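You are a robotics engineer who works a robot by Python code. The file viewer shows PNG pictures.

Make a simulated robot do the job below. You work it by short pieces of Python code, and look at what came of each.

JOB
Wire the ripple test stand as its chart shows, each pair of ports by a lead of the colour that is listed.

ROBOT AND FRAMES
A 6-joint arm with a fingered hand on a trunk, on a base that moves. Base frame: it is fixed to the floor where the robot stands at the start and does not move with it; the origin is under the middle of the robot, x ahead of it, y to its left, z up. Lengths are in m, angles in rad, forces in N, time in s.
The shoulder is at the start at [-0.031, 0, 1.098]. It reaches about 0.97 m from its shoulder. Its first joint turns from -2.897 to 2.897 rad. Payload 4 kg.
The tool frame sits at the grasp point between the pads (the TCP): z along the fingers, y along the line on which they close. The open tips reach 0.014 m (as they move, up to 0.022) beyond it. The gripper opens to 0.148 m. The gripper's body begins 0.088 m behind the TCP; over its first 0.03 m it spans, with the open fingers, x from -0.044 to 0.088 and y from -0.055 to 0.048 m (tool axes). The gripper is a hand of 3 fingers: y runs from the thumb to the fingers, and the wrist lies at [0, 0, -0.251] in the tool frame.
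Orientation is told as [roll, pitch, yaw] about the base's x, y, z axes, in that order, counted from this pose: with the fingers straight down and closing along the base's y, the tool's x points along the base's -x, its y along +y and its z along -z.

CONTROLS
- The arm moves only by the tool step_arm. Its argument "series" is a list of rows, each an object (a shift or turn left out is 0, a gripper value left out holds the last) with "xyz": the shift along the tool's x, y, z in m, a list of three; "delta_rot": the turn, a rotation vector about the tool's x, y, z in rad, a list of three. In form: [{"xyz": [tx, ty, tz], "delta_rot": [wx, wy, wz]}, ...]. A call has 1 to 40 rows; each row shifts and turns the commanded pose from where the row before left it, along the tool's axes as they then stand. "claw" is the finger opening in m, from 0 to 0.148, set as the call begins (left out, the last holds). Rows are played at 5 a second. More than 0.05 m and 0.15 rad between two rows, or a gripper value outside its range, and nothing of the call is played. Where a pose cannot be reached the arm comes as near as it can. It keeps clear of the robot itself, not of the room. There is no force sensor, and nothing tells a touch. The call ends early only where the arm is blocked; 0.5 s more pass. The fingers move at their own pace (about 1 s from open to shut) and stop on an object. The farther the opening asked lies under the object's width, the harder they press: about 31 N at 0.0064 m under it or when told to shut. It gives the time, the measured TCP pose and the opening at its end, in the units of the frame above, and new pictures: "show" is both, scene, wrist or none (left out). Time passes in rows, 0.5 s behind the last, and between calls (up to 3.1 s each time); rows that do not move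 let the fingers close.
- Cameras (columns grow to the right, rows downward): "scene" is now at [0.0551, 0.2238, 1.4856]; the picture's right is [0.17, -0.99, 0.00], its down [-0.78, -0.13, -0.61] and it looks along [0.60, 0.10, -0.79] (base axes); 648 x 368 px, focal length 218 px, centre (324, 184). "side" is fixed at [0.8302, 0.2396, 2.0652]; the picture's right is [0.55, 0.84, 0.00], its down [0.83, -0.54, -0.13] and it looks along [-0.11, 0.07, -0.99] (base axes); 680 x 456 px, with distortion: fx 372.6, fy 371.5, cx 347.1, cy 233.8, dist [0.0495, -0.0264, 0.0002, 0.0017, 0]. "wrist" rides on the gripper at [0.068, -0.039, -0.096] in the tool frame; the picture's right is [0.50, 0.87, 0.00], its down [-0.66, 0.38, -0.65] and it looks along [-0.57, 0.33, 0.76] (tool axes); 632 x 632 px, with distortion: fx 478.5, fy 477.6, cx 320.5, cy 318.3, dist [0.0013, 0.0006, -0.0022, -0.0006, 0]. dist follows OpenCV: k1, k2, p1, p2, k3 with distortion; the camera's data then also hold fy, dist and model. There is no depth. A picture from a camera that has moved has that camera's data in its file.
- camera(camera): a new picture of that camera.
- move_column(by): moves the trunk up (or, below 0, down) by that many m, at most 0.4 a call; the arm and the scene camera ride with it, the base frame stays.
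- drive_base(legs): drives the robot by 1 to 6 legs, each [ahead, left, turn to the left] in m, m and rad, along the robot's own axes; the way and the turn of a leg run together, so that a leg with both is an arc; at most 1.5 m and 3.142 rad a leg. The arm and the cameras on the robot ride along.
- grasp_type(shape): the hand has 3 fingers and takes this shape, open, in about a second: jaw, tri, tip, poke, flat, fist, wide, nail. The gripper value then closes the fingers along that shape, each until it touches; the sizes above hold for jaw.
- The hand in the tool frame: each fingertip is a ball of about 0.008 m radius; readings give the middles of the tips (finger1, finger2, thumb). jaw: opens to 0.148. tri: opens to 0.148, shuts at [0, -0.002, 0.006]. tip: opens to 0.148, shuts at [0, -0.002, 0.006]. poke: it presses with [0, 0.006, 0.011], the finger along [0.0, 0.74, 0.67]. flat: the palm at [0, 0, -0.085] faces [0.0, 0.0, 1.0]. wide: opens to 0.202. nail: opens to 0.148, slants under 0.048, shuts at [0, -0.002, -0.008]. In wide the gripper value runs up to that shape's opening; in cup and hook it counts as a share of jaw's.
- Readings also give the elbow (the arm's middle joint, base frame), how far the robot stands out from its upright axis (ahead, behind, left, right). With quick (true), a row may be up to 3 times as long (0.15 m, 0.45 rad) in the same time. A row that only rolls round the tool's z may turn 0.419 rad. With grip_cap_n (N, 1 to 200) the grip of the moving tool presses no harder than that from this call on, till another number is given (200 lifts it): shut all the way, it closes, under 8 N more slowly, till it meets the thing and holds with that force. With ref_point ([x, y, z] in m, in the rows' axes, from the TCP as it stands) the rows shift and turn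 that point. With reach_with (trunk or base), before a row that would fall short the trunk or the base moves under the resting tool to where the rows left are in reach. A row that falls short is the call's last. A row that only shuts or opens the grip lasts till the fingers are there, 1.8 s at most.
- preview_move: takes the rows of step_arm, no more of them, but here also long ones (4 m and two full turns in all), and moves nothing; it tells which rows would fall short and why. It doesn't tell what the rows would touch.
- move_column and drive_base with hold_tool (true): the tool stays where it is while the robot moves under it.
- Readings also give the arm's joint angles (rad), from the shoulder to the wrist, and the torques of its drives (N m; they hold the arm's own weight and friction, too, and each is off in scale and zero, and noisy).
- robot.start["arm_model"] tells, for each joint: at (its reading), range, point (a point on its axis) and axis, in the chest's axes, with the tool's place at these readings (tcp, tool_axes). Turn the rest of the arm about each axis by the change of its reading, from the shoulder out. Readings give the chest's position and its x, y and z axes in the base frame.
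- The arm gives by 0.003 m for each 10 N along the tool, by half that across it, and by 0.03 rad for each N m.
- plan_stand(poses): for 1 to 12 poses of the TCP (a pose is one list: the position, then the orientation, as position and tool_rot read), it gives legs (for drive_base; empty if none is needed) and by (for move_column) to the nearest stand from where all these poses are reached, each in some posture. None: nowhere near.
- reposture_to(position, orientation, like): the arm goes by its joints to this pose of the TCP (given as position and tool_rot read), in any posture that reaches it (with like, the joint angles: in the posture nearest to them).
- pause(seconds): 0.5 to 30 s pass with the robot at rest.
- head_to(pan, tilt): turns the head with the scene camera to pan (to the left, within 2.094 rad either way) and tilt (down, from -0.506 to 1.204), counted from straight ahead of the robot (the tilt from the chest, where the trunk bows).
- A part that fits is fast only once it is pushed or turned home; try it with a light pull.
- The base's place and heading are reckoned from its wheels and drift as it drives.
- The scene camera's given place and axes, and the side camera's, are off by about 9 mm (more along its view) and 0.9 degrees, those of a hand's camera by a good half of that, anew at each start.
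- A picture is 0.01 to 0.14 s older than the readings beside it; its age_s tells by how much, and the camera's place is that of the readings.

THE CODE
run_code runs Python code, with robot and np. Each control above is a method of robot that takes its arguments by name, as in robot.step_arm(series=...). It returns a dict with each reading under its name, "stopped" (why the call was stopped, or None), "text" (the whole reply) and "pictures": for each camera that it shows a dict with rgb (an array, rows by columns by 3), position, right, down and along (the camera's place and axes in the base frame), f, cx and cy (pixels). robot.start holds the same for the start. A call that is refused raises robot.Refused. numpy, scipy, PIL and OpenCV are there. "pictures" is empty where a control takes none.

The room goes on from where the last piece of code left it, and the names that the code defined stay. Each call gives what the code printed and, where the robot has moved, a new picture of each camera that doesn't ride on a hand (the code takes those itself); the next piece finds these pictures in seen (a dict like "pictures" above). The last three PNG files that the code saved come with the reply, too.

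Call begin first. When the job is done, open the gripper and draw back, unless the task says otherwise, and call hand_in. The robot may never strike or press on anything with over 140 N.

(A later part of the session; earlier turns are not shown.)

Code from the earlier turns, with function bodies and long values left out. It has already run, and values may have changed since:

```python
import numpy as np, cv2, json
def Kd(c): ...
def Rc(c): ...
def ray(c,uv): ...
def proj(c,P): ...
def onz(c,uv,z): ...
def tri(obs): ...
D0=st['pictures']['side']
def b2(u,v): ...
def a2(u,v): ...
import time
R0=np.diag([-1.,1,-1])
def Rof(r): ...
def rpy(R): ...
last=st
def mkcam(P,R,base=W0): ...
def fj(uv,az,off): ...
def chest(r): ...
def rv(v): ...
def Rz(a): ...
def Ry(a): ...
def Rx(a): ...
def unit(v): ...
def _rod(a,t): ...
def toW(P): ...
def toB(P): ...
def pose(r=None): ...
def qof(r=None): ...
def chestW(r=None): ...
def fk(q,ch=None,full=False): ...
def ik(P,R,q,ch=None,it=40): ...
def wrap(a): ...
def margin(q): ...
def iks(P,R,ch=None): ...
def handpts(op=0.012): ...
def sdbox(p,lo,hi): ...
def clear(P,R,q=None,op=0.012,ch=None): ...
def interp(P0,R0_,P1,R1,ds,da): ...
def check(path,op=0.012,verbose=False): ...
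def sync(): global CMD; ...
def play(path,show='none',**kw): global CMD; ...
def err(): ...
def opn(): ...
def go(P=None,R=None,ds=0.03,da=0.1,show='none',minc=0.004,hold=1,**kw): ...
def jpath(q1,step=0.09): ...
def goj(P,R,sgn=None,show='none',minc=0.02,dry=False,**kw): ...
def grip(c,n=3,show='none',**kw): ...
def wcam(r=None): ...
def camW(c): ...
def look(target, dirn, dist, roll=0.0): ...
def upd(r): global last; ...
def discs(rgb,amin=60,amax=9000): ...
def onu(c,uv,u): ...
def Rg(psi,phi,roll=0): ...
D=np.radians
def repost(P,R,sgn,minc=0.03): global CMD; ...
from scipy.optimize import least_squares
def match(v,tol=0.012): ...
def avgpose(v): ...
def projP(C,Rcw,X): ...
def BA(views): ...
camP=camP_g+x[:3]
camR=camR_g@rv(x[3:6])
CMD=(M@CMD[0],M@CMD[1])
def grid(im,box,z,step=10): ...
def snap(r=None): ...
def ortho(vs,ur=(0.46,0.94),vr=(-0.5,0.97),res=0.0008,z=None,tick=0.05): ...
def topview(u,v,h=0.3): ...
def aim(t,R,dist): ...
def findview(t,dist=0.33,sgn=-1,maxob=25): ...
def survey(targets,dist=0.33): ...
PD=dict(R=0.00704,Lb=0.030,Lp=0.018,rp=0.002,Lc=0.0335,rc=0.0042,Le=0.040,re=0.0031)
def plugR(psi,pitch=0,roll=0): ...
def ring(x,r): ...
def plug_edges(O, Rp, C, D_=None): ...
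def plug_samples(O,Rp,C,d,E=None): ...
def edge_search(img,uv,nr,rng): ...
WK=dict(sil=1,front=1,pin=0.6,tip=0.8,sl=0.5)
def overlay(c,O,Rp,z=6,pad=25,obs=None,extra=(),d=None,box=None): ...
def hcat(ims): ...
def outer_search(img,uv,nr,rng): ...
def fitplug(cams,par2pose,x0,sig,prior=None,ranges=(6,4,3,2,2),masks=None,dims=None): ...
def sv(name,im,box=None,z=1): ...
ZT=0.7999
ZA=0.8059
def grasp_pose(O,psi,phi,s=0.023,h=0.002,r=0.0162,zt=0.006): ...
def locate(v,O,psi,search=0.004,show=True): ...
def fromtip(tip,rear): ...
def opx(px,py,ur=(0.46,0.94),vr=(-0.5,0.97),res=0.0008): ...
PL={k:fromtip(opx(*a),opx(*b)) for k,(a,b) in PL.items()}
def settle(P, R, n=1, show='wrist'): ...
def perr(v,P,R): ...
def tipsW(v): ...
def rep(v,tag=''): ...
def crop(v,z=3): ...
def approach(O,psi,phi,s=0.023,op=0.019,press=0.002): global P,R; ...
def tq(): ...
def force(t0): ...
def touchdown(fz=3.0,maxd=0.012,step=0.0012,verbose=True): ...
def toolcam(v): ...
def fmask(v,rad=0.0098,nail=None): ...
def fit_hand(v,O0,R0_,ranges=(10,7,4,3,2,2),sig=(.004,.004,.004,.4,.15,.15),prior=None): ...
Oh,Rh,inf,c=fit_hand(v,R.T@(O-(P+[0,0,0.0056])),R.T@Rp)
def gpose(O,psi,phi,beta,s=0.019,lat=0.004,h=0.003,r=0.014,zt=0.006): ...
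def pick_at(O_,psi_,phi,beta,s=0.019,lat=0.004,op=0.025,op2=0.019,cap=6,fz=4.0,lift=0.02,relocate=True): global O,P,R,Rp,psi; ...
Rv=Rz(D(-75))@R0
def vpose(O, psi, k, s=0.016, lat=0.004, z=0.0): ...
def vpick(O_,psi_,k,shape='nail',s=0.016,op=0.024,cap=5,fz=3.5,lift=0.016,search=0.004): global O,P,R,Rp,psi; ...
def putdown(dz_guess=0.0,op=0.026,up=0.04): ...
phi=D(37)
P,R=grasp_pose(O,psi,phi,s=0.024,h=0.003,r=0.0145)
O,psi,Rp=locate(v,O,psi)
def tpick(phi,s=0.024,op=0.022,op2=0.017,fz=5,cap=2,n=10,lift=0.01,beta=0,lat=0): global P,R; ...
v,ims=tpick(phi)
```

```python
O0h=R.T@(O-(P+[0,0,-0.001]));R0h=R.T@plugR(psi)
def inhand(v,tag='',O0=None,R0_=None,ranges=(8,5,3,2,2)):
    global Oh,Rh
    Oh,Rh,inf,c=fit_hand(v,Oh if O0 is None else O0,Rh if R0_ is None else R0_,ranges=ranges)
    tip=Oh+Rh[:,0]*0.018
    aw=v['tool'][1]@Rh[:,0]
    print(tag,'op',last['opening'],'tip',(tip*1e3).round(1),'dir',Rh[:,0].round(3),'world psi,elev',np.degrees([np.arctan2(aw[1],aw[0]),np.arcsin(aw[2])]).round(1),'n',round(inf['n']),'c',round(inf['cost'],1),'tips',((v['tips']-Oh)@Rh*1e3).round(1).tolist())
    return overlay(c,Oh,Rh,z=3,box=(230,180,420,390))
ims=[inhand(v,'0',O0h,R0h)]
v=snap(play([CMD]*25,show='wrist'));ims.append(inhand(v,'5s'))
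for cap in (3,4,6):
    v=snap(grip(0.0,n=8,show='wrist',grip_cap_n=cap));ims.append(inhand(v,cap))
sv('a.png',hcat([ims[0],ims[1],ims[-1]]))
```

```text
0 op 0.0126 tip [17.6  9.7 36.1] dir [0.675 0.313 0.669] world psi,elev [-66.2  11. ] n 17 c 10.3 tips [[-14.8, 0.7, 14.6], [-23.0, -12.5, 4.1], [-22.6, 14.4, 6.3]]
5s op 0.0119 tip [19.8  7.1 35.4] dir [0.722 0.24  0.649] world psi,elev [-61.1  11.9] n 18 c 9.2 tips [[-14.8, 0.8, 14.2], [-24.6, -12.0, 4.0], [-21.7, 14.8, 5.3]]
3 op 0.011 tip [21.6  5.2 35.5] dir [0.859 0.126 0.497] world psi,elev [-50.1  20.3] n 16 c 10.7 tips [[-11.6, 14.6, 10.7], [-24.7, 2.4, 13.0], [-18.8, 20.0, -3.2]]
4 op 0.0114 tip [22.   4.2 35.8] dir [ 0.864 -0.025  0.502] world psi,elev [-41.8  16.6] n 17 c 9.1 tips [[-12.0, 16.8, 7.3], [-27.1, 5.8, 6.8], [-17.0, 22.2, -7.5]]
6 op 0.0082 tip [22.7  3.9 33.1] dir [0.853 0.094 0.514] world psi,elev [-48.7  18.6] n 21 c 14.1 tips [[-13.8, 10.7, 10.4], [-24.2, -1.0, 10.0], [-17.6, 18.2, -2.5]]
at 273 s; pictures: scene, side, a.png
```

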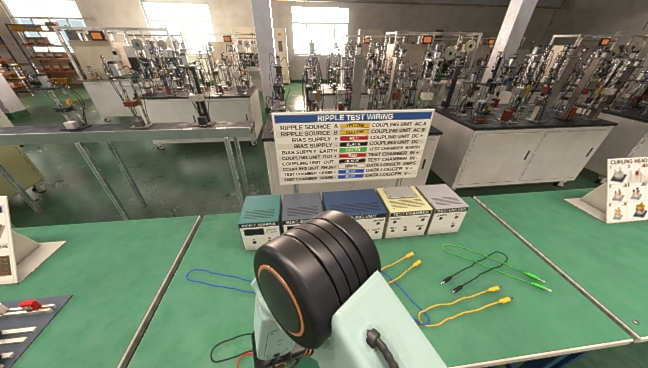

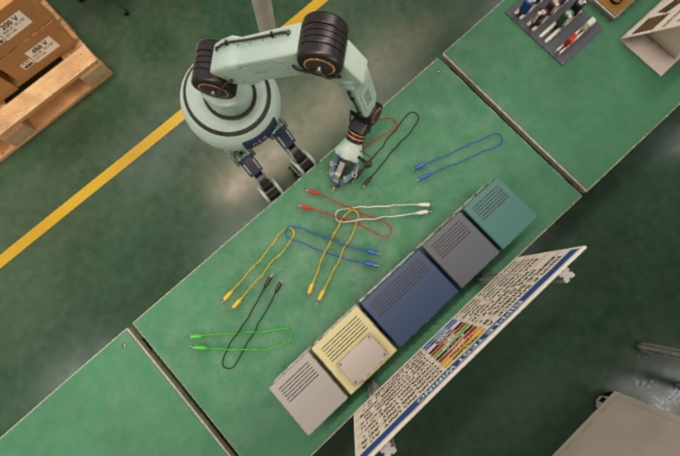

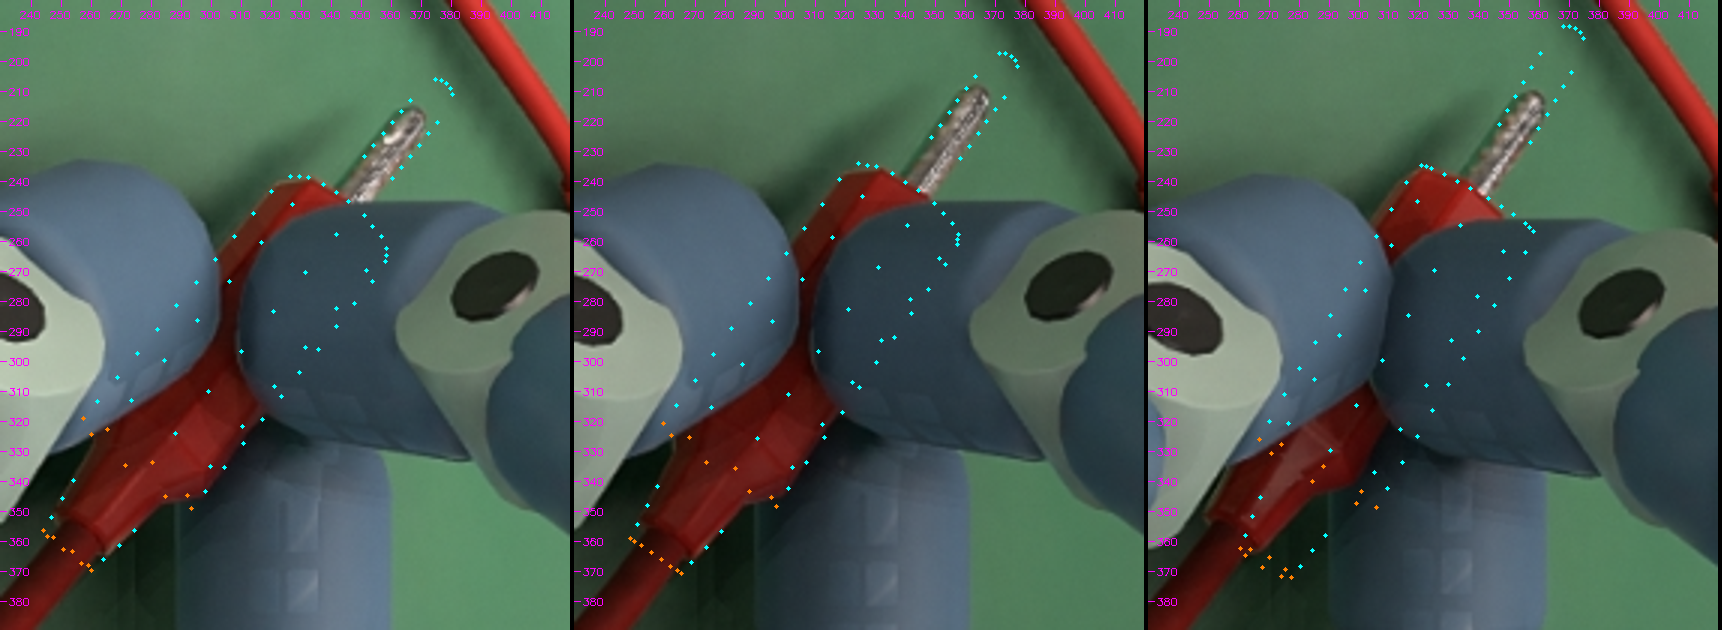

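```python
def plug_edges(O,Rp,C,D_=None):
    d=D_ or PD;c=(C-O)@Rp;E=[]
    F=ring(0,d['R']);B=ring(-d['Lb'],d['R']);Cn=ring(-d['Lc'],d['rc']);En=ring(-d['Le'],d['re'])
    def vis(A,Bq):
        o=[]
        for i in range(8):
            j=(i+1)%8;n=np.cross(A[j]-A[i],Bq[i]-A[i]);n*=np.sign(n[1:]@(A[i]+A[j])[1:]);o.append(n@(c-A[i])>0)
        return o
    vb=vis(F,B);ve=vis(Cn,En);vc=vis(B,Cn)
    for i in range(8):
        j=(i+1)%8
        if vb[i]!=vb[i-1]: E.append((('F',i),('B',i),'sil',12))
        elif vb[i]: E.append((('F',i),('B',i),'in',6))
        if vb[i] or c[0]>0: E.append((('F',i),('F',j),'front',3))
        if c[0]<-0.03:
            if ve[i]!=ve[i-1]: E.append((('M',i),('E',i),'sl',3))
            if vc[i] and not vb[i] and (vb[i-1] or vb[j]): E.append((('B',i),('B',j),'rear',3))
            if vc[i]!=vc[i-1]: E.append((('B',i),('N',i),'rear',2))
            if ve[i]: E.append((('E',i),('E',j),'end',1))
    return E
def plug_samples(O,Rp,C,d,E=None):
    V=dict(F=ring(0,d['R']),B=ring(-d['Lb'],d['R']),C=ring(-d['Lc'],d['rc']),E=ring(-d['Le'],d['re']));V['M']=0.7*V['C']+0.3*V['E'];V['N']=0.5*(V['B']+V['C'])
    S=[];T=[];Kn=[]
    for a,b,k,n in E:
        p,q=V[a[0]][a[1]],V[b[0]][b[1]];t=(q-p)/np.linalg.norm(q-p)
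        for s in (np.arange(n)+0.7)/(n+0.4): S.append(p+(q-p)*s);T.append(t);Kn.append(k)
    c=(C-O)@Rp;side=unit([0,-c[2],c[1]])
    tip=np.array([d['Lp']-d['rp'],0,0]);vd=unit(tip-c);fw=unit(np.array([1.,0,0])-vd*vd[0])
    for sg in(-1,1):
        for xx in np.linspace(0.007,0.0145,6): S.append(np.array([xx,0,0])+sg*side*d['rp']);T.append([1,0,0]);Kn.append('pin')
    for a in np.radians([-30,-15,0,15,30]):
        S.append(tip+d['rp']*(fw*np.cos(a)+side*np.sin(a)));T.append(-fw*np.sin(a)+side*np.cos(a));Kn.append('tip')
    return O+np.array(S)@Rp.T,np.array(T,float)@Rp.T,Kn
WK.update(rear=0.8,end=0.4,tip=1.0)
def fmask(v,rad=0.0095,which=(0,1,2)):
    m=np.zeros((632,632),np.uint8)
    for i,(az,t) in enumerate(zip(np.radians([30,150,-90]),v['tips'])):
        if i not in which: continue
        e=np.array([np.cos(az),np.sin(az),0]);rt=np.hypot(t[0],t[1])
        if rt>0.06: ch=[t,e*(rt-0.012)+[0,0,-0.02],e*(rt-0.022)+[0,0,-0.05],e*0.04+[0,0,-0.085]]
        elif t[2]<-0.004: ch=[t,t+e*0.0195+[0,0,-0.011],e*(0.045+rt*0.5)+[0,0,-0.046],e*0.04+[0,0,-0.085]]
        else: ch=[t+[0,0,0.001],e*(0.02+rt*0.62)+[0,0,-0.016+t[2]-0.006],e*(0.037+rt*0.5)+[0,0,-0.044],e*0.04+[0,0,-0.085]]
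        for k,(a_,b_) in enumerate(zip(ch,ch[1:])):
            for s in np.linspace(0,1,12):
                p=a_+(b_-a_)*s;q=(p-camP)@camR
                if q[2]<0.015: continue
                uv=projP(camP,camR,p)[0];rr=rad+(0.0025*s if k==0 else 0.003)
                if np.abs(uv).max()<3000: cv2.circle(m,(int(uv[0]),int(uv[1])),int(478*rr/q[2]*np.linalg.norm(q)/q[2]),1,-1)
    return m
def fingercol(rgb):
    h=cv2.cvtColor(cv2.GaussianBlur(rgb.astype(np.uint8),(3,3),0),cv2.COLOR_RGB2HSV).astype(int)
    return ((h[...,0]>=92)&(h[...,0]<=125)&(h[...,1]>40)&(h[...,1]<150)).astype(np.uint8)
def occl(v):
    m=fmask(v,0.0085,(0,2))|(fmask(v,0.0115,(0,2))&fingercol(v['rgb']))
    return cv2.dilate(m,np.ones((7,7),np.uint8))
TOP=np.array([np.cos(np.pi/6),np.sin(np.pi/6),0]);LEFT=np.array([0.5,-np.cos(np.pi/6),0])
def hand_nominal(v,phi,s=0.025):
    a=TOP*np.sin(phi)+np.array([0,0,np.cos(phi)]);up=np.cross(a,LEFT)
    mid=(v['tips'][1]+v['tips'][2])/2
    return mid+a*s-up*0.003,np.array([a,LEFT,up]).T
def fit_hand(v,phi,starts=None):
    c=toolcam(v);m=occl(v);best=None;T=v['tips']
    O0,R0_=hand_nominal(v,phi)
    def prior(O,Rp):
        q=(T-O)@Rp;d=np.hypot(q[:,1],q[:,2])
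        return np.array([(d[1]-d[2])/0.0010,(d[0]-0.0135)/0.0015,(d[1]+d[2]-0.026)/0.003])
    p2=lambda x:(O0+R0_@x[:3],R0_@rv([0,x[4],x[5]])@Rx(x[3]))
    if starts is None: starts=[[0,0,0,0,0,0],[0.002,0,0,0,0,0],[-0.002,0,0,0,0,0],[0,0,-0.002,0,0.08,0],[0,0.002,0,0,0,0.08],[0,-0.002,0,0,0,-0.08],[0,0,0.002,0,-0.08,0]]
    for x0 in starts:
        x,inf=fitplug([c],p2,x0,np.array([.004,.004,.004,.25,.15,.15]),masks=[m],ranges=(8,5,3,2,2),prior=prior)
        sc=inf['n']-1.0*inf['cost']
        if best is None or sc>best[0]: best=(sc,x,inf)
    _,x,inf=best;Oh,Rh=p2(x);inf['x']=x;inf['mask']=m
    return Oh,Rh,inf,c
def inhand(v,tag='',phi_=None,starts=None,z=4):
    global Oh,Rh,hinf
    Oh,Rh,hinf,c=fit_hand(v,phi_ or phi,starts)
    tip=Oh+Rh[:,0]*0.018;aw=v['tool'][1]@Rh[:,0]
    print(tag,'op',last['opening'],'tip',(tip*1e3).round(1),'x',(hinf['x']*[1e3,1e3,1e3,57.3,57.3,57.3]).round(1),'world psi,elev',np.degrees([np.arctan2(aw[1],aw[0]),np.arcsin(aw[2])]).round(1),'n',round(hinf['n']),'c',round(hinf['cost'],1),'tips',((v['tips']-Oh)@Rh*1e3).round(1).tolist())
    return overlay(c,Oh,Rh,z=z,box=(230,180,420,390))
t=time.time();im=inhand(v);print(time.time()-t)
c2=v['rgb'].copy();c2[hinf['mask']>0]//=2
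sv('a.png',hcat([im,grid(c2,(230,180,420,390),4)]))
```

```text
op 0.0082 tip [11.1  8.  43. ] x [-1.2 -0.6 -3.1 24.1  2.1 -0.3] world psi,elev [-70.4  -2. ] n 25 c 10.0 tips [[-19.7, 6.8, 12.5], [-23.1, -8.2, 9.7], [-24.9, 13.4, -0.4]]
4.2355992794036865
at 273 s; pictures: a.png
```

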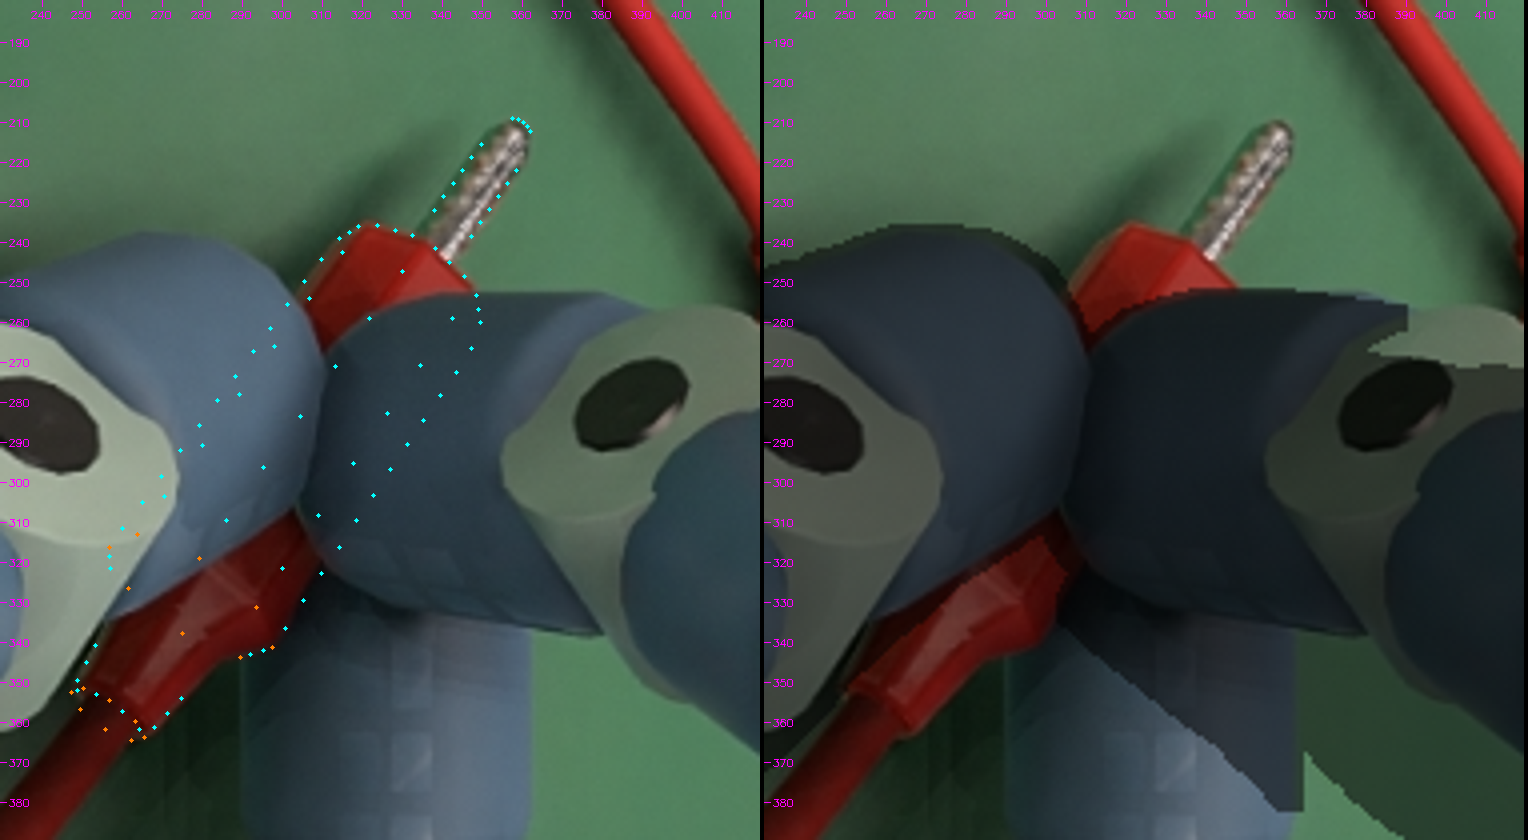

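```python
putdown(op=0.024,up=0.05);PL['r1a']=(O,psi)
go(CMD[0]+[0,0,0.06])
O,psi=PL['bl2b'];P,R=vpose(O,psi,-1,z=0.0157)
print([(q.round(2).tolist(),round(margin(q),2)) for q in iks(P,R)],clear(P,R,op=0.08),clear(P,R,op=0.024))
repost([0.66,0.28,0.97],R,+1)
go([0.79,0.24,0.93],R)
def vpick(O_,psi_,k,shape='tip',s=0.016,op=0.025,cap=6,fz=3.5,lift=0.016,search=0.004,opv=0.06,lat=0.004):
    global P,R,O,psi,Rp
    O,psi=O_,psi_;z=0.0005 if shape=='nail' else 0.0157
    P,R=vpose(O,psi,k,s,lat,z=z)
    if last['shape']!=shape: upd(robot.grasp_type(shape=shape))
    v=snap(go(P+[0,0,0.035],R,show='wrist',hold=2,claw=opv,grip_cap_n=200,minc=0.003));O,psi,Rp=locate(v,O,psi,search=search)
    ims=[overlay(v,O,Rp,z=2.5,pad=45)]
    P,R=vpose(O,psi,k,s,lat,z=z)
    grip(op,n=3)
    go(P+[0,0,0.016],R,ds=0.015,minc=-0.02,hold=2)
    v=snap();dp=P+[0,0,0.016]-v['tool'][0]
    v=snap(go(P+dp+[0,0,0.002],R,ds=0.004,minc=-0.03,hold=1,show='wrist'))
    touchdown(fz,maxd=0.008,verbose=False);v=snap();rep(v,'down');ims.append(crop(v,2))
    v=snap(grip(0.0,n=7,show='wrist',grip_cap_n=cap));rep(v,'shut')
    v=snap(go(CMD[0]+[0,0,lift],ds=0.006,show='wrist',minc=-0.03));rep(v,'up');ims.append(crop(v,2))
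    return v,ims
v,ims=vpick(*PL['bl2b'],-1,lift=0.012)
sv('a.png',hcat(ims))
```

```text
[([-0.02, 0.94, 1.09, 3.14, -0.95, 2.07], -0.28), ([-0.02, 0.94, 1.09, -0.0, 0.95, -1.08], 1.06)] {'table': 0.0017, 'box': 0.0144, 'chart': 0.2044} {'table': 0.0017, 'box': 0.0284, 'chart': 0.2104}
plug [0.8468 0.2519 0.8061] psi 33.9 roll 2.0 n 53 cost 8
down op 0.0232 err [ 0.6 -0.4  0.4] tq [-0.73, -22.2, 1.2, -6.08, -0.02, -0.11, -0.11] [[-15.8, 16.2, 3.9], [2.7, -15.1, 4.1], [-32.8, -15.0, 4.5]]
shut op 0.0112 err [ 0.1  0.6 -0. ] tq [0.5, -22.51, 0.84, -6.0, -0.18, 0.04, -0.16] [[-16.2, 14.8, 3.1], [-10.9, -9.3, 5.8], [-25.6, -9.3, 5.2]]
up op 0.0111 err [-0.7  0.1 10.3] tq [-0.25, -24.79, 0.95, -6.78, -0.07, 0.11, -0.17] [[-17.1, 15.1, 13.4], [-11.9, -9.0, 16.1], [-26.1, -8.7, 16.5]]
at 293 s; pictures: scene, side, a.png
```

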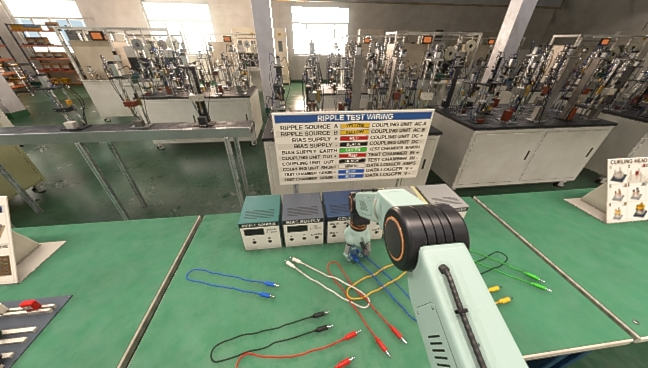

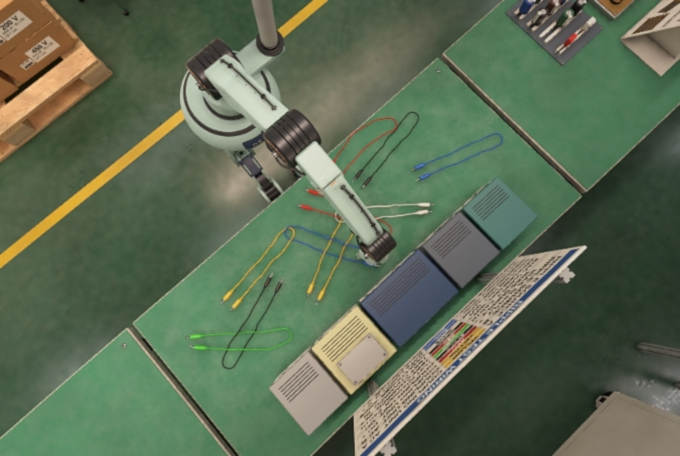

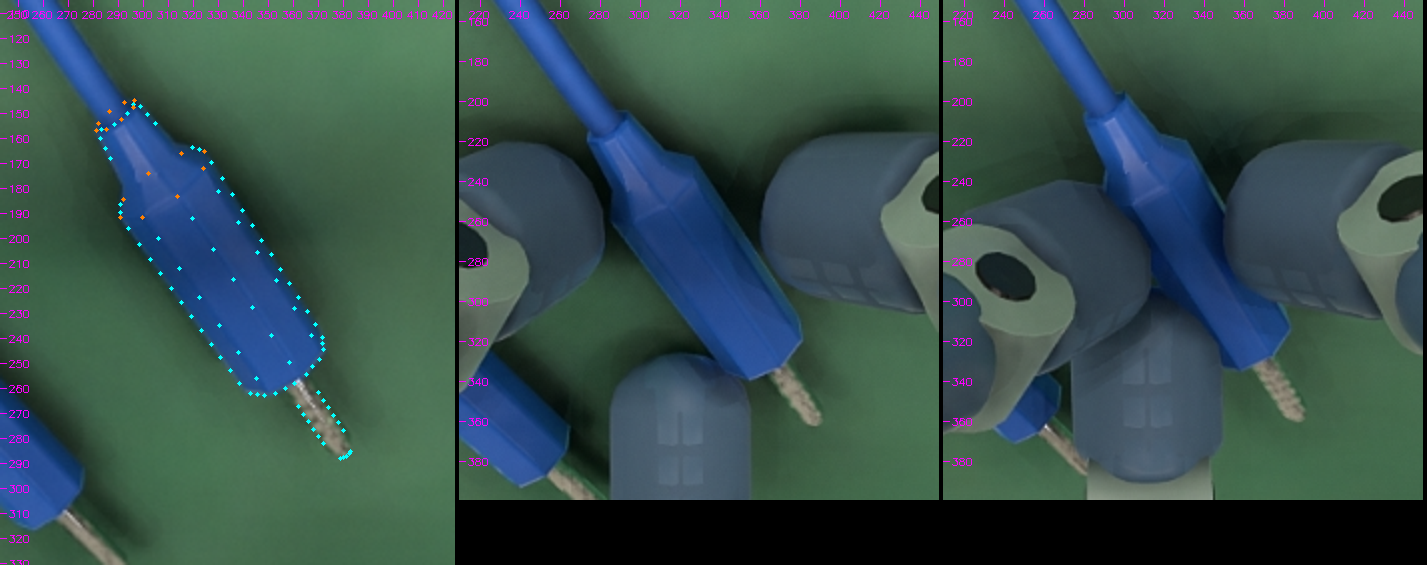

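```python
# calibrate side camera on the start picture against the wrist survey
cor=[((815,359),(559,235)),((827,392),(545,282)),((668,413),(758,368)),((638,396),(766,418)),((596,380),(802,476)),((876,485),(599,88)),((881,464),(573,101)),((718,648),(926,66)),((724,610),(886,96)),((473,466),(1011,504)),((530,762),(1228,131)),((503,742),(1241,177)),((427,689),(1260,306)),((396,671),(1278,351)),((271,780),(1512,351)),((244,757),(1519,401)),((149,891),(1723,351)),((137,863),(1711,391))]
X3=np.array([[*opx(*b),ZA] for a_,b in cor]);U2=np.array([b2(*a_) for a_,b in cor])-0.33
SD=camW(D0);SD0=dict(SD)
def mk(x):
    c=dict(SD0);Rk=rv(x[3:])@Rc(SD0);c.update(position=SD0['position']+x[:3],right=Rk[:,0],down=Rk[:,1],along=Rk[:,2]);return c
s=least_squares(lambda x:np.r_[(proj(mk(x),X3)-U2).ravel()/0.5,x[:3]/0.01,x[3:]/0.02],np.zeros(6),loss='soft_l1')
SD=mk(s.x);print(s.x,np.abs(s.fun[:-6]).mean()*0.5)
def side(res=0.0011,ur=(0.42,1.0),vr=(-0.52,0.95)):
    c=dict(SD);c['rgb']=robot.camera(camera='side')['pictures']['side']['rgb']
    return ortho([c],ur=ur,vr=vr,res=res,tick=0.1)
def held(v=None):
    print('op',last['opening'],'r',np.hypot(*np.array(last['fingertips'])[:,:2].T).round(4),'q',qof().round(2))
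go(CMD[0]+[-0.01,-0.007,0.04],ds=0.01)
v=snap(go([0.74,0.17,1.02],ds=0.02,show='wrist'));held();ims=[crop(v,1.5)]
v=snap(go([0.63,0.08,1.14],ds=0.02,show='wrist'));held();ims.append(crop(v,1.5))
ims.append(v['rgb'])
sv('a.png',hcat(ims));sv('b.png',side())
```

```text
[-0.0015 -0.0021  0.0058  0.0058 -0.0014  0.007 ] 1.4651752777402736
op 0.0115 r [0.0169 0.0075 0.0113] q [ 0.11  0.43  1.46  0.02  1.11 -1.25]
op 0.0114 r [0.0182 0.0075 0.0113] q [ 0.36  0.11  1.6   0.06  1.29 -1.5 ]
at 300 s; pictures: scene, side, a.png, b.png
```

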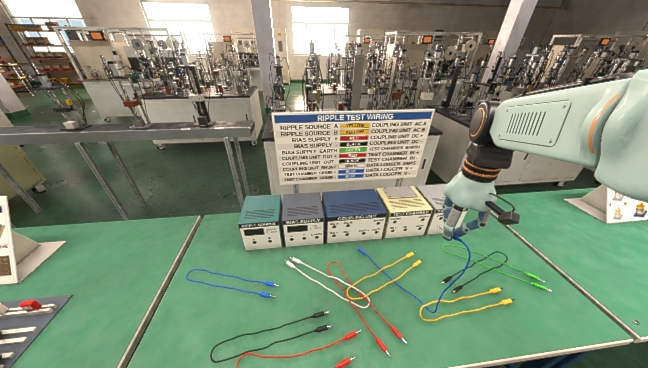

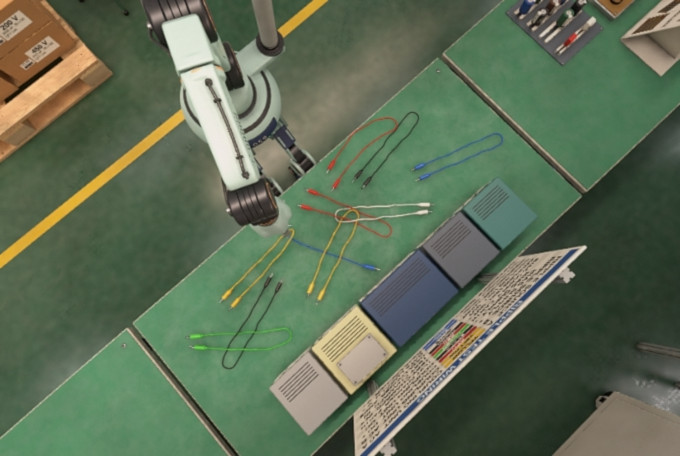

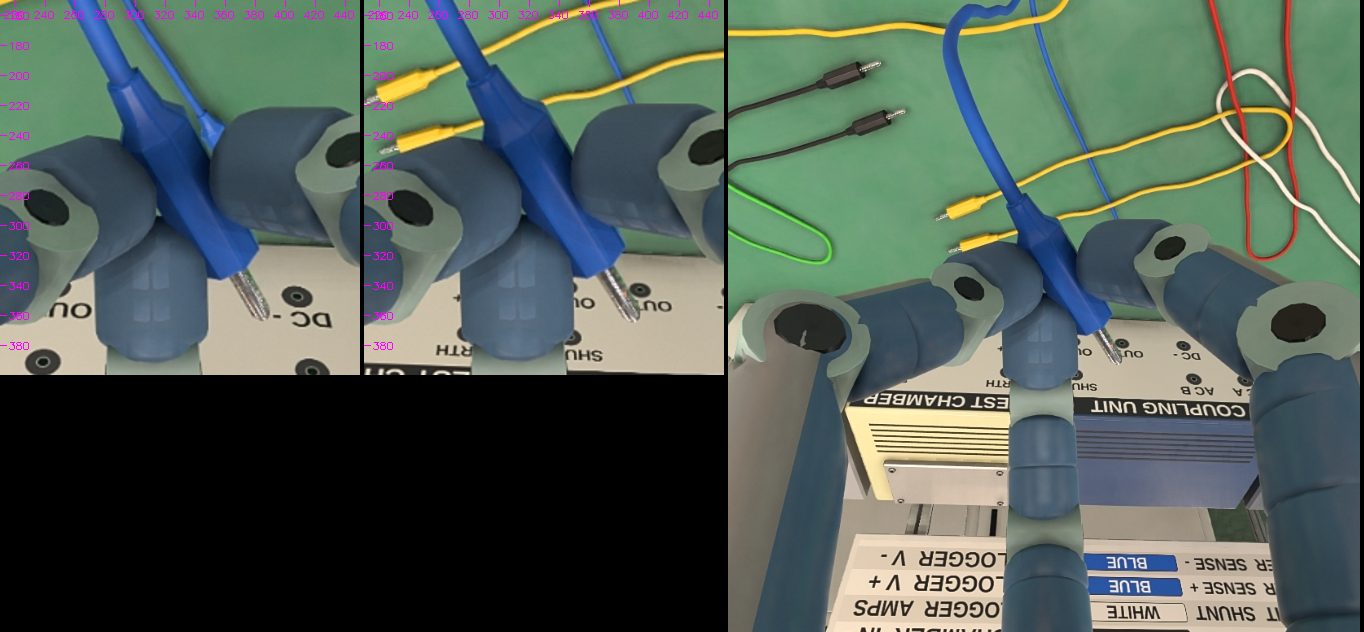

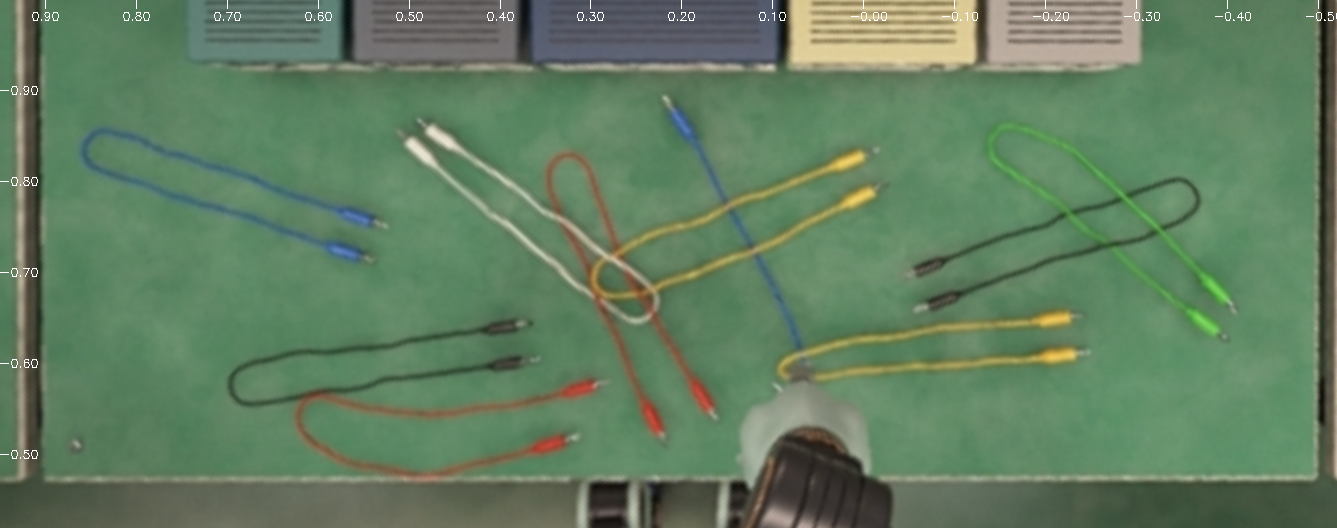

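```python
Rv=CMD[1];tilt=lambda R,deg,psi:rv(np.radians(-deg)*np.array([-np.sin(psi),np.cos(psi),0]))@R
print(check(interp(*CMD,np.array([0.57,0.03,1.30]),tilt(Rv,25,D(10)),0.02,0.1)))
v=snap(go([0.57,0.03,1.30],tilt(Rv,25,D(10)),ds=0.012,show='wrist'));held()
r=upd(robot.head_to(pan=-0.35,tilt=0.8));s1=r['pictures']['scene']['rgb']
print(check(interp(*CMD,np.array([0.55,0.02,1.42]),tilt(Rv,45,D(10)),0.02,0.1)))
v=snap(go([0.55,0.02,1.42],tilt(Rv,45,D(10)),ds=0.012,show='both'));held()
sv('a.png',hcat([s1[60:,150:560],last['pictures']['scene']['rgb'][60:,150:560]]),z=2.2)
```

```text
{'ok': True, 'margin': 0.63, 'dq': 0.06, 'q': array([ 0.8 , -0.17,  1.58,  0.48,  1.38, -1.94]), 'sing': 1.28, 'table': 0.3435, 'box': 0.3399, 'chart': 0.4355}
op 0.0 r [0.0076 0.0056 0.0068] q [ 0.8  -0.17  1.57  0.47  1.38 -1.93]
{'ok': True, 'margin': 0.454, 'dq': 0.061, 'q': array([ 1.13, -0.21,  1.45,  0.89,  1.55, -2.12]), 'sing': 1.4, 'table': 0.5001, 'box': 0.4916, 'chart': 0.516}
op 0.0 r [0.0076 0.0056 0.0068] q [ 1.12 -0.22  1.45  0.89  1.55 -2.11]
at 307 s; pictures: scene, side, a.png
```

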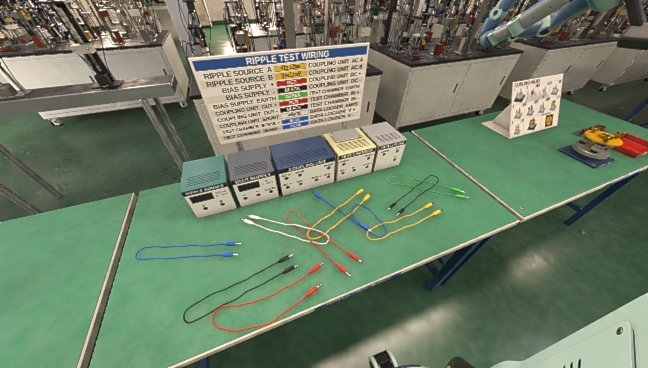

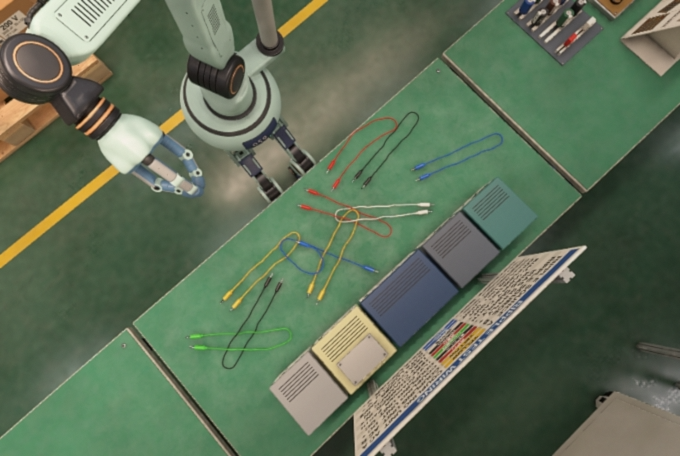

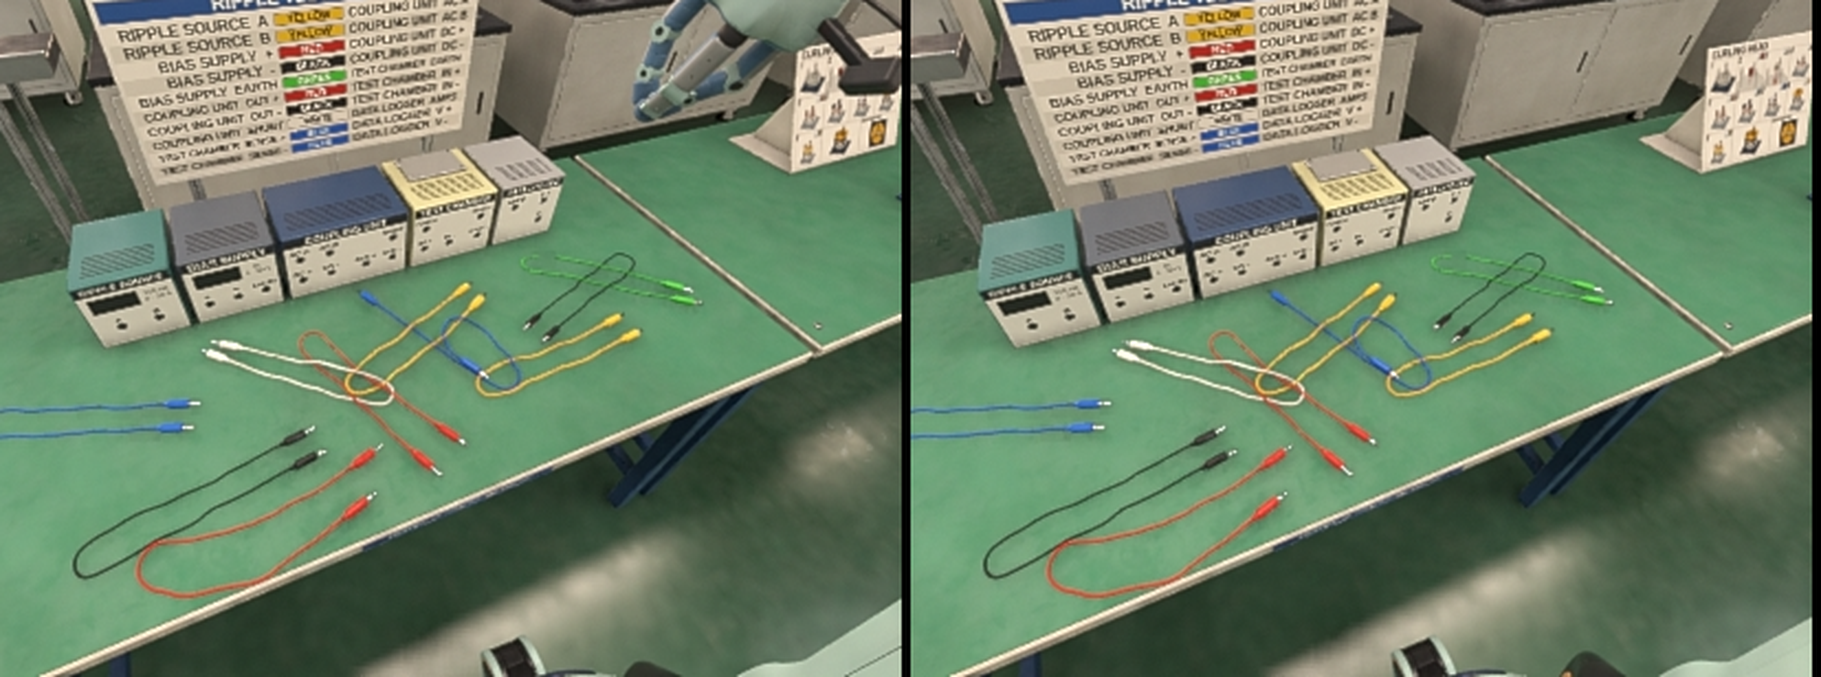

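```python
mishaps=['red plug slipped 5-10 mm onto bench twice in grip tests','blue plug fell ~0.4 m onto bench during lift']
grip(0.10,grip_cap_n=200)
go([0.62,0.10,1.15],Rv)
def lookat(u,v_,dist=0.26,R=None):
    R=CMD[1] if R is None else R
    P,R=aim([u,v_,ZT],R,dist);return snap(go(P,R,show='wrist',hold=2))
va=lookat(0.70,0.10,0.30,tilt(Rv,-20,0))
sv('a.png',ortho([va],ur=(0.52,0.92),vr=(-0.15,0.36),res=0.0004))
```

```text
at 313 s; pictures: scene, side, a.png
```

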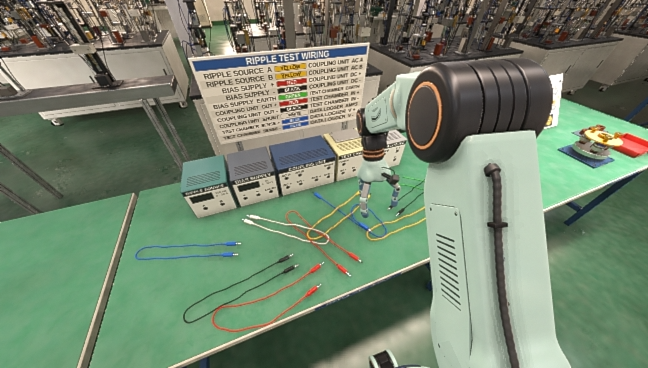

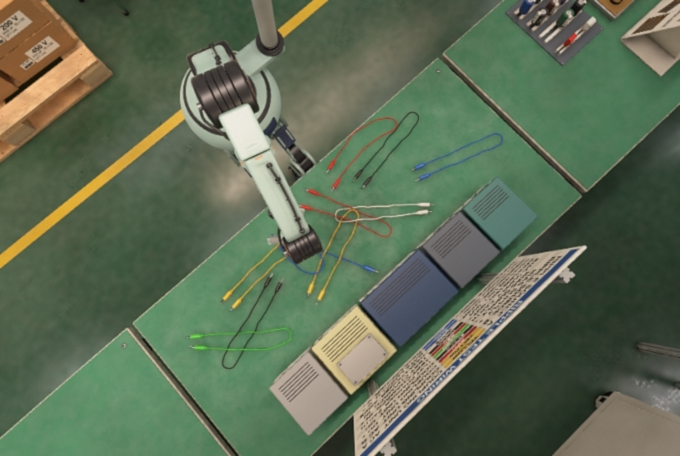

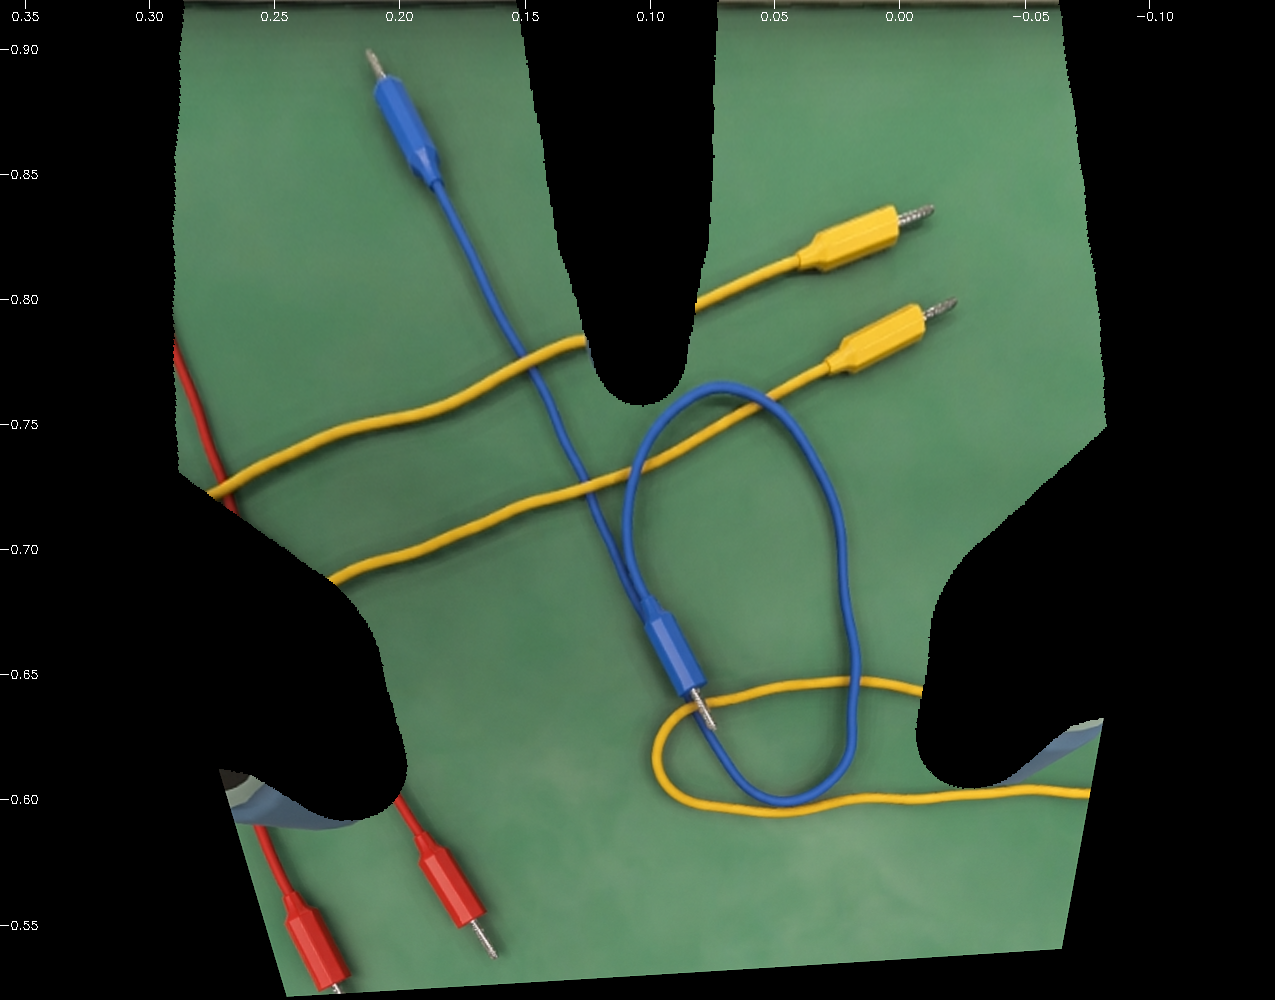

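```python
def locate3(vs,O,psi,pitch=0.0,search=0.003):
    p2=lambda x:(x[:3],plugR(x[3],x[4],x[5]));best=None
    for dz in (0,search,-search):
        x,inf=fitplug(vs,p2,[O[0],O[1],O[2]+dz,psi,pitch,0],np.array([.01,.01,.006,.3,.25,.3]),masks=[fmask(v) for v in vs],ranges=(10,7,4,3,2,2))
        sc=inf['n']-1.5*inf['cost']
        if best is None or sc>best[0]: best=(sc,x,inf)
    _,x,inf=best;O,Rp=p2(x)
    print('plug',O,'dz',round((O[2]-ZA)*1e3,1),'psi,pitch,roll',np.degrees(x[3:]).round(1),'n',round(inf['n']),'cost',round(inf['cost']))
    return O,x[3],Rp
f=lambda px,py:opx(px,py,(0.52,0.92),(-0.15,0.36),0.0004)
O,psi=fromtip(f(715,729),f(650,598));O[2]+=0.003
upd(robot.grasp_type(shape='nail'))
P,R=vpose(O,psi,2,z=0.0005)
print(goj(P+[0,0,0.06],R,dry=True))
vb=snap(goj(P+[0,0,0.06],R,show='wrist',claw=0.08))
O,psi,Rp=locate3([va,vb],O,psi)
sv('a.png',hcat([overlay(va,O,Rp,z=4,pad=40),overlay(vb,O,Rp,z=4,pad=50)]))
```

```text
{'ok': True, 'margin': 0.743, 'dq': 0.072, 'q': array([ 0.3 ,  0.53,  1.82,  0.08,  0.64, -1.35]), 'sing': 0.64, 'table': 0.0465, 'box': 0.1718, 'chart': 0.3312}
plug [0.6435 0.083  0.81  ] dz 4.1 psi,pitch,roll [-152.3    2.2   10.8] n 124 cost 52
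at 317 s; pictures: scene, side, a.png
```

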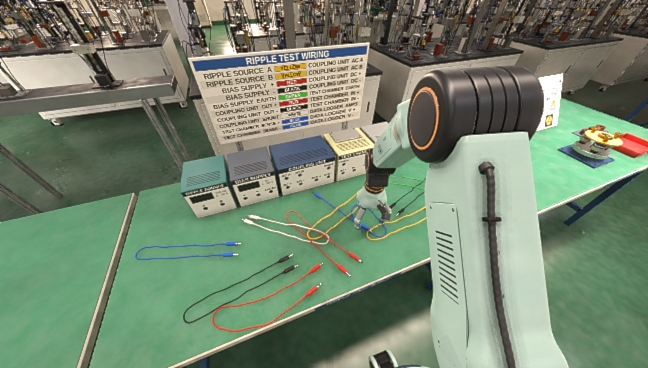

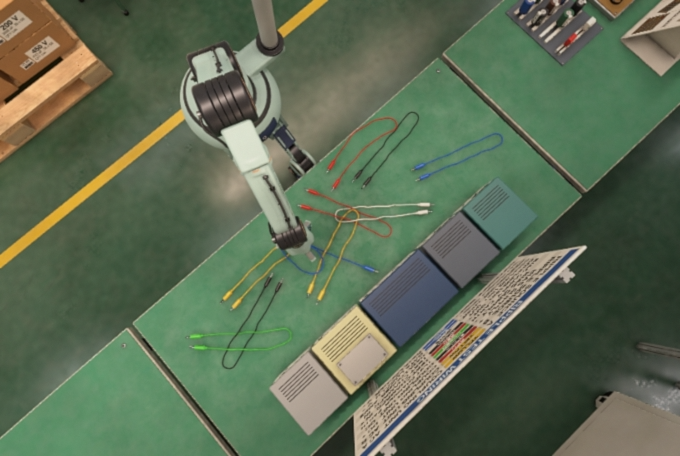

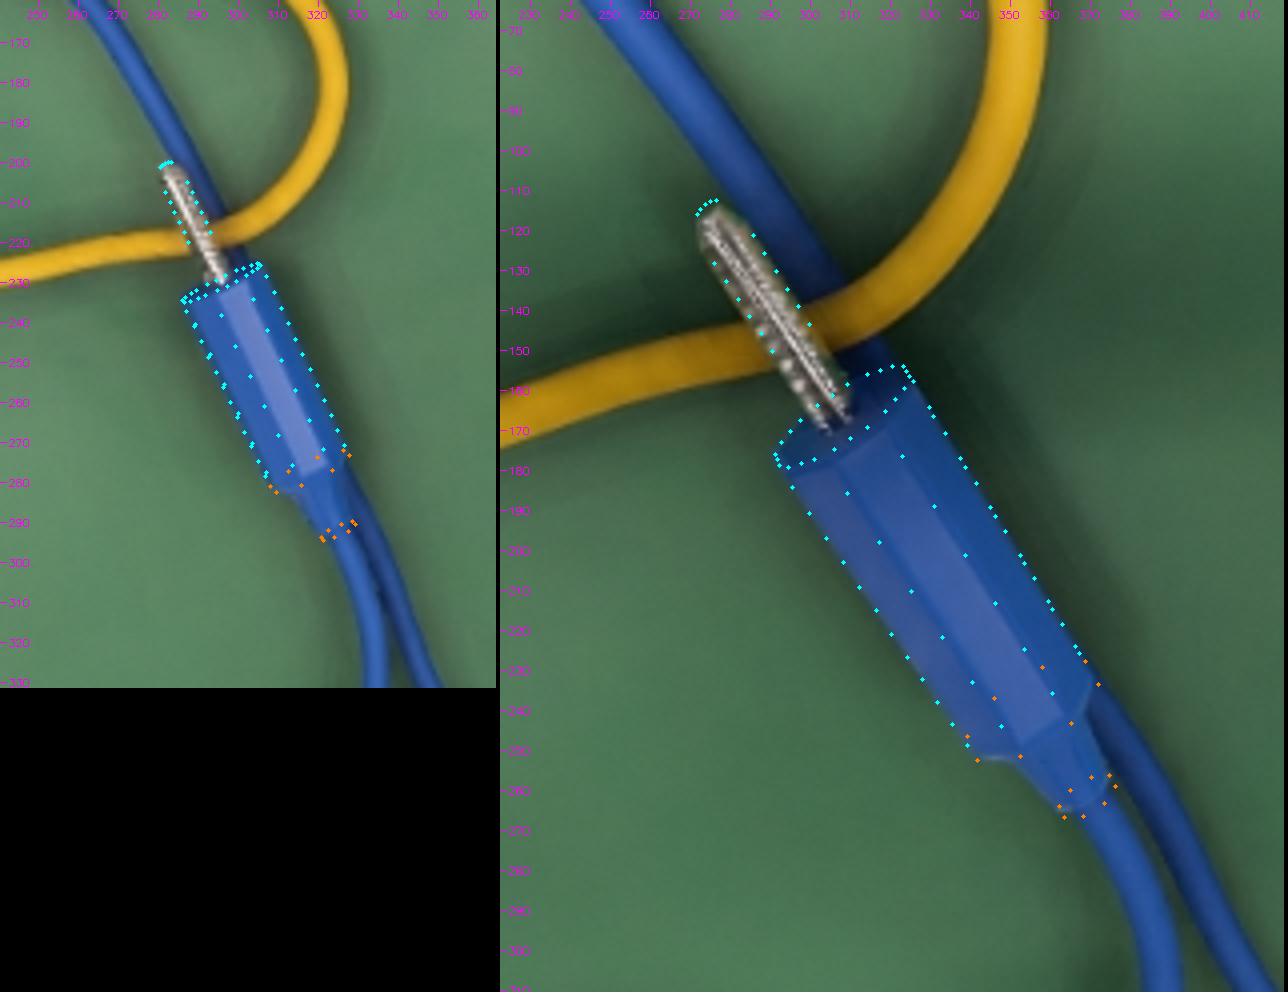

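```python
def vgrab(k,shape='nail',s=0.016,op=0.025,cap=6,fz=3.5,lift=0.012,lat=0.004,dz=0.0):
    global P,R
    z=(0.0005 if shape=='nail' else 0.0157)+dz
    P,R=vpose(O,psi,k,s,lat,z=z)
    grip(op,n=3,grip_cap_n=200)
    go(P+[0,0,0.018],R,ds=0.015,minc=-0.02,hold=2)
    v=snap();dp=P+[0,0,0.018]-v['tool'][0]
    v=snap(go(P+dp+[0,0,0.002],R,ds=0.004,minc=-0.03,hold=1,show='wrist'))
    touchdown(fz,maxd=0.009,verbose=False);v=snap();rep(v,'down');ims=[crop(v,2)]
    v=snap(grip(0.0,n=7,show='wrist',grip_cap_n=cap));rep(v,'shut')
    v=snap(go(CMD[0]+[0,0,lift],ds=0.006,show='wrist',minc=-0.03));rep(v,'up');ims.append(crop(v,2))
    return v,ims
v,ims=vgrab(2,s=0.017,cap=5,fz=2.5)
v=snap(grip(0.0,n=7,show='wrist',grip_cap_n=10));rep(v,'10N');ims.append(crop(v,2))
sv('a.png',hcat(ims))
```

```text
down op 0.0257 err [-0.  -0.3 -1. ] tq [0.69, -17.77, 0.7, -3.37, 0.0, 0.1, -0.14] [[-17.5, -15.7, -0.0], [-34.6, 14.1, -5.3], [1.5, 14.0, -3.9]]
shut op 0.0166 err [-0.1 -0.4 -1.2] tq [0.69, -17.89, 1.03, -3.78, -0.01, 0.03, -0.12] [[-15.8, -11.2, 0.5], [-28.3, 11.0, -5.3], [-3.9, 11.4, -4.3]]
up op 0.0159 err [-0.5 -0.3  9.6] tq [0.84, -20.32, 0.9, -4.29, -0.02, 0.15, -0.15] [[-15.8, -9.4, 11.2], [-28.3, 12.8, 5.3], [-5.6, 12.6, 7.1]]
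10N op 0.0001 err [-0.5 -0.3  9.7] tq [0.74, -19.87, 1.24, -4.42, -0.02, 0.07, -0.11] [[-16.9, -2.2, 7.7], [-22.5, 9.0, 5.3], [-11.0, 9.1, 5.7]]
at 326 s; pictures: scene, side, a.png
```

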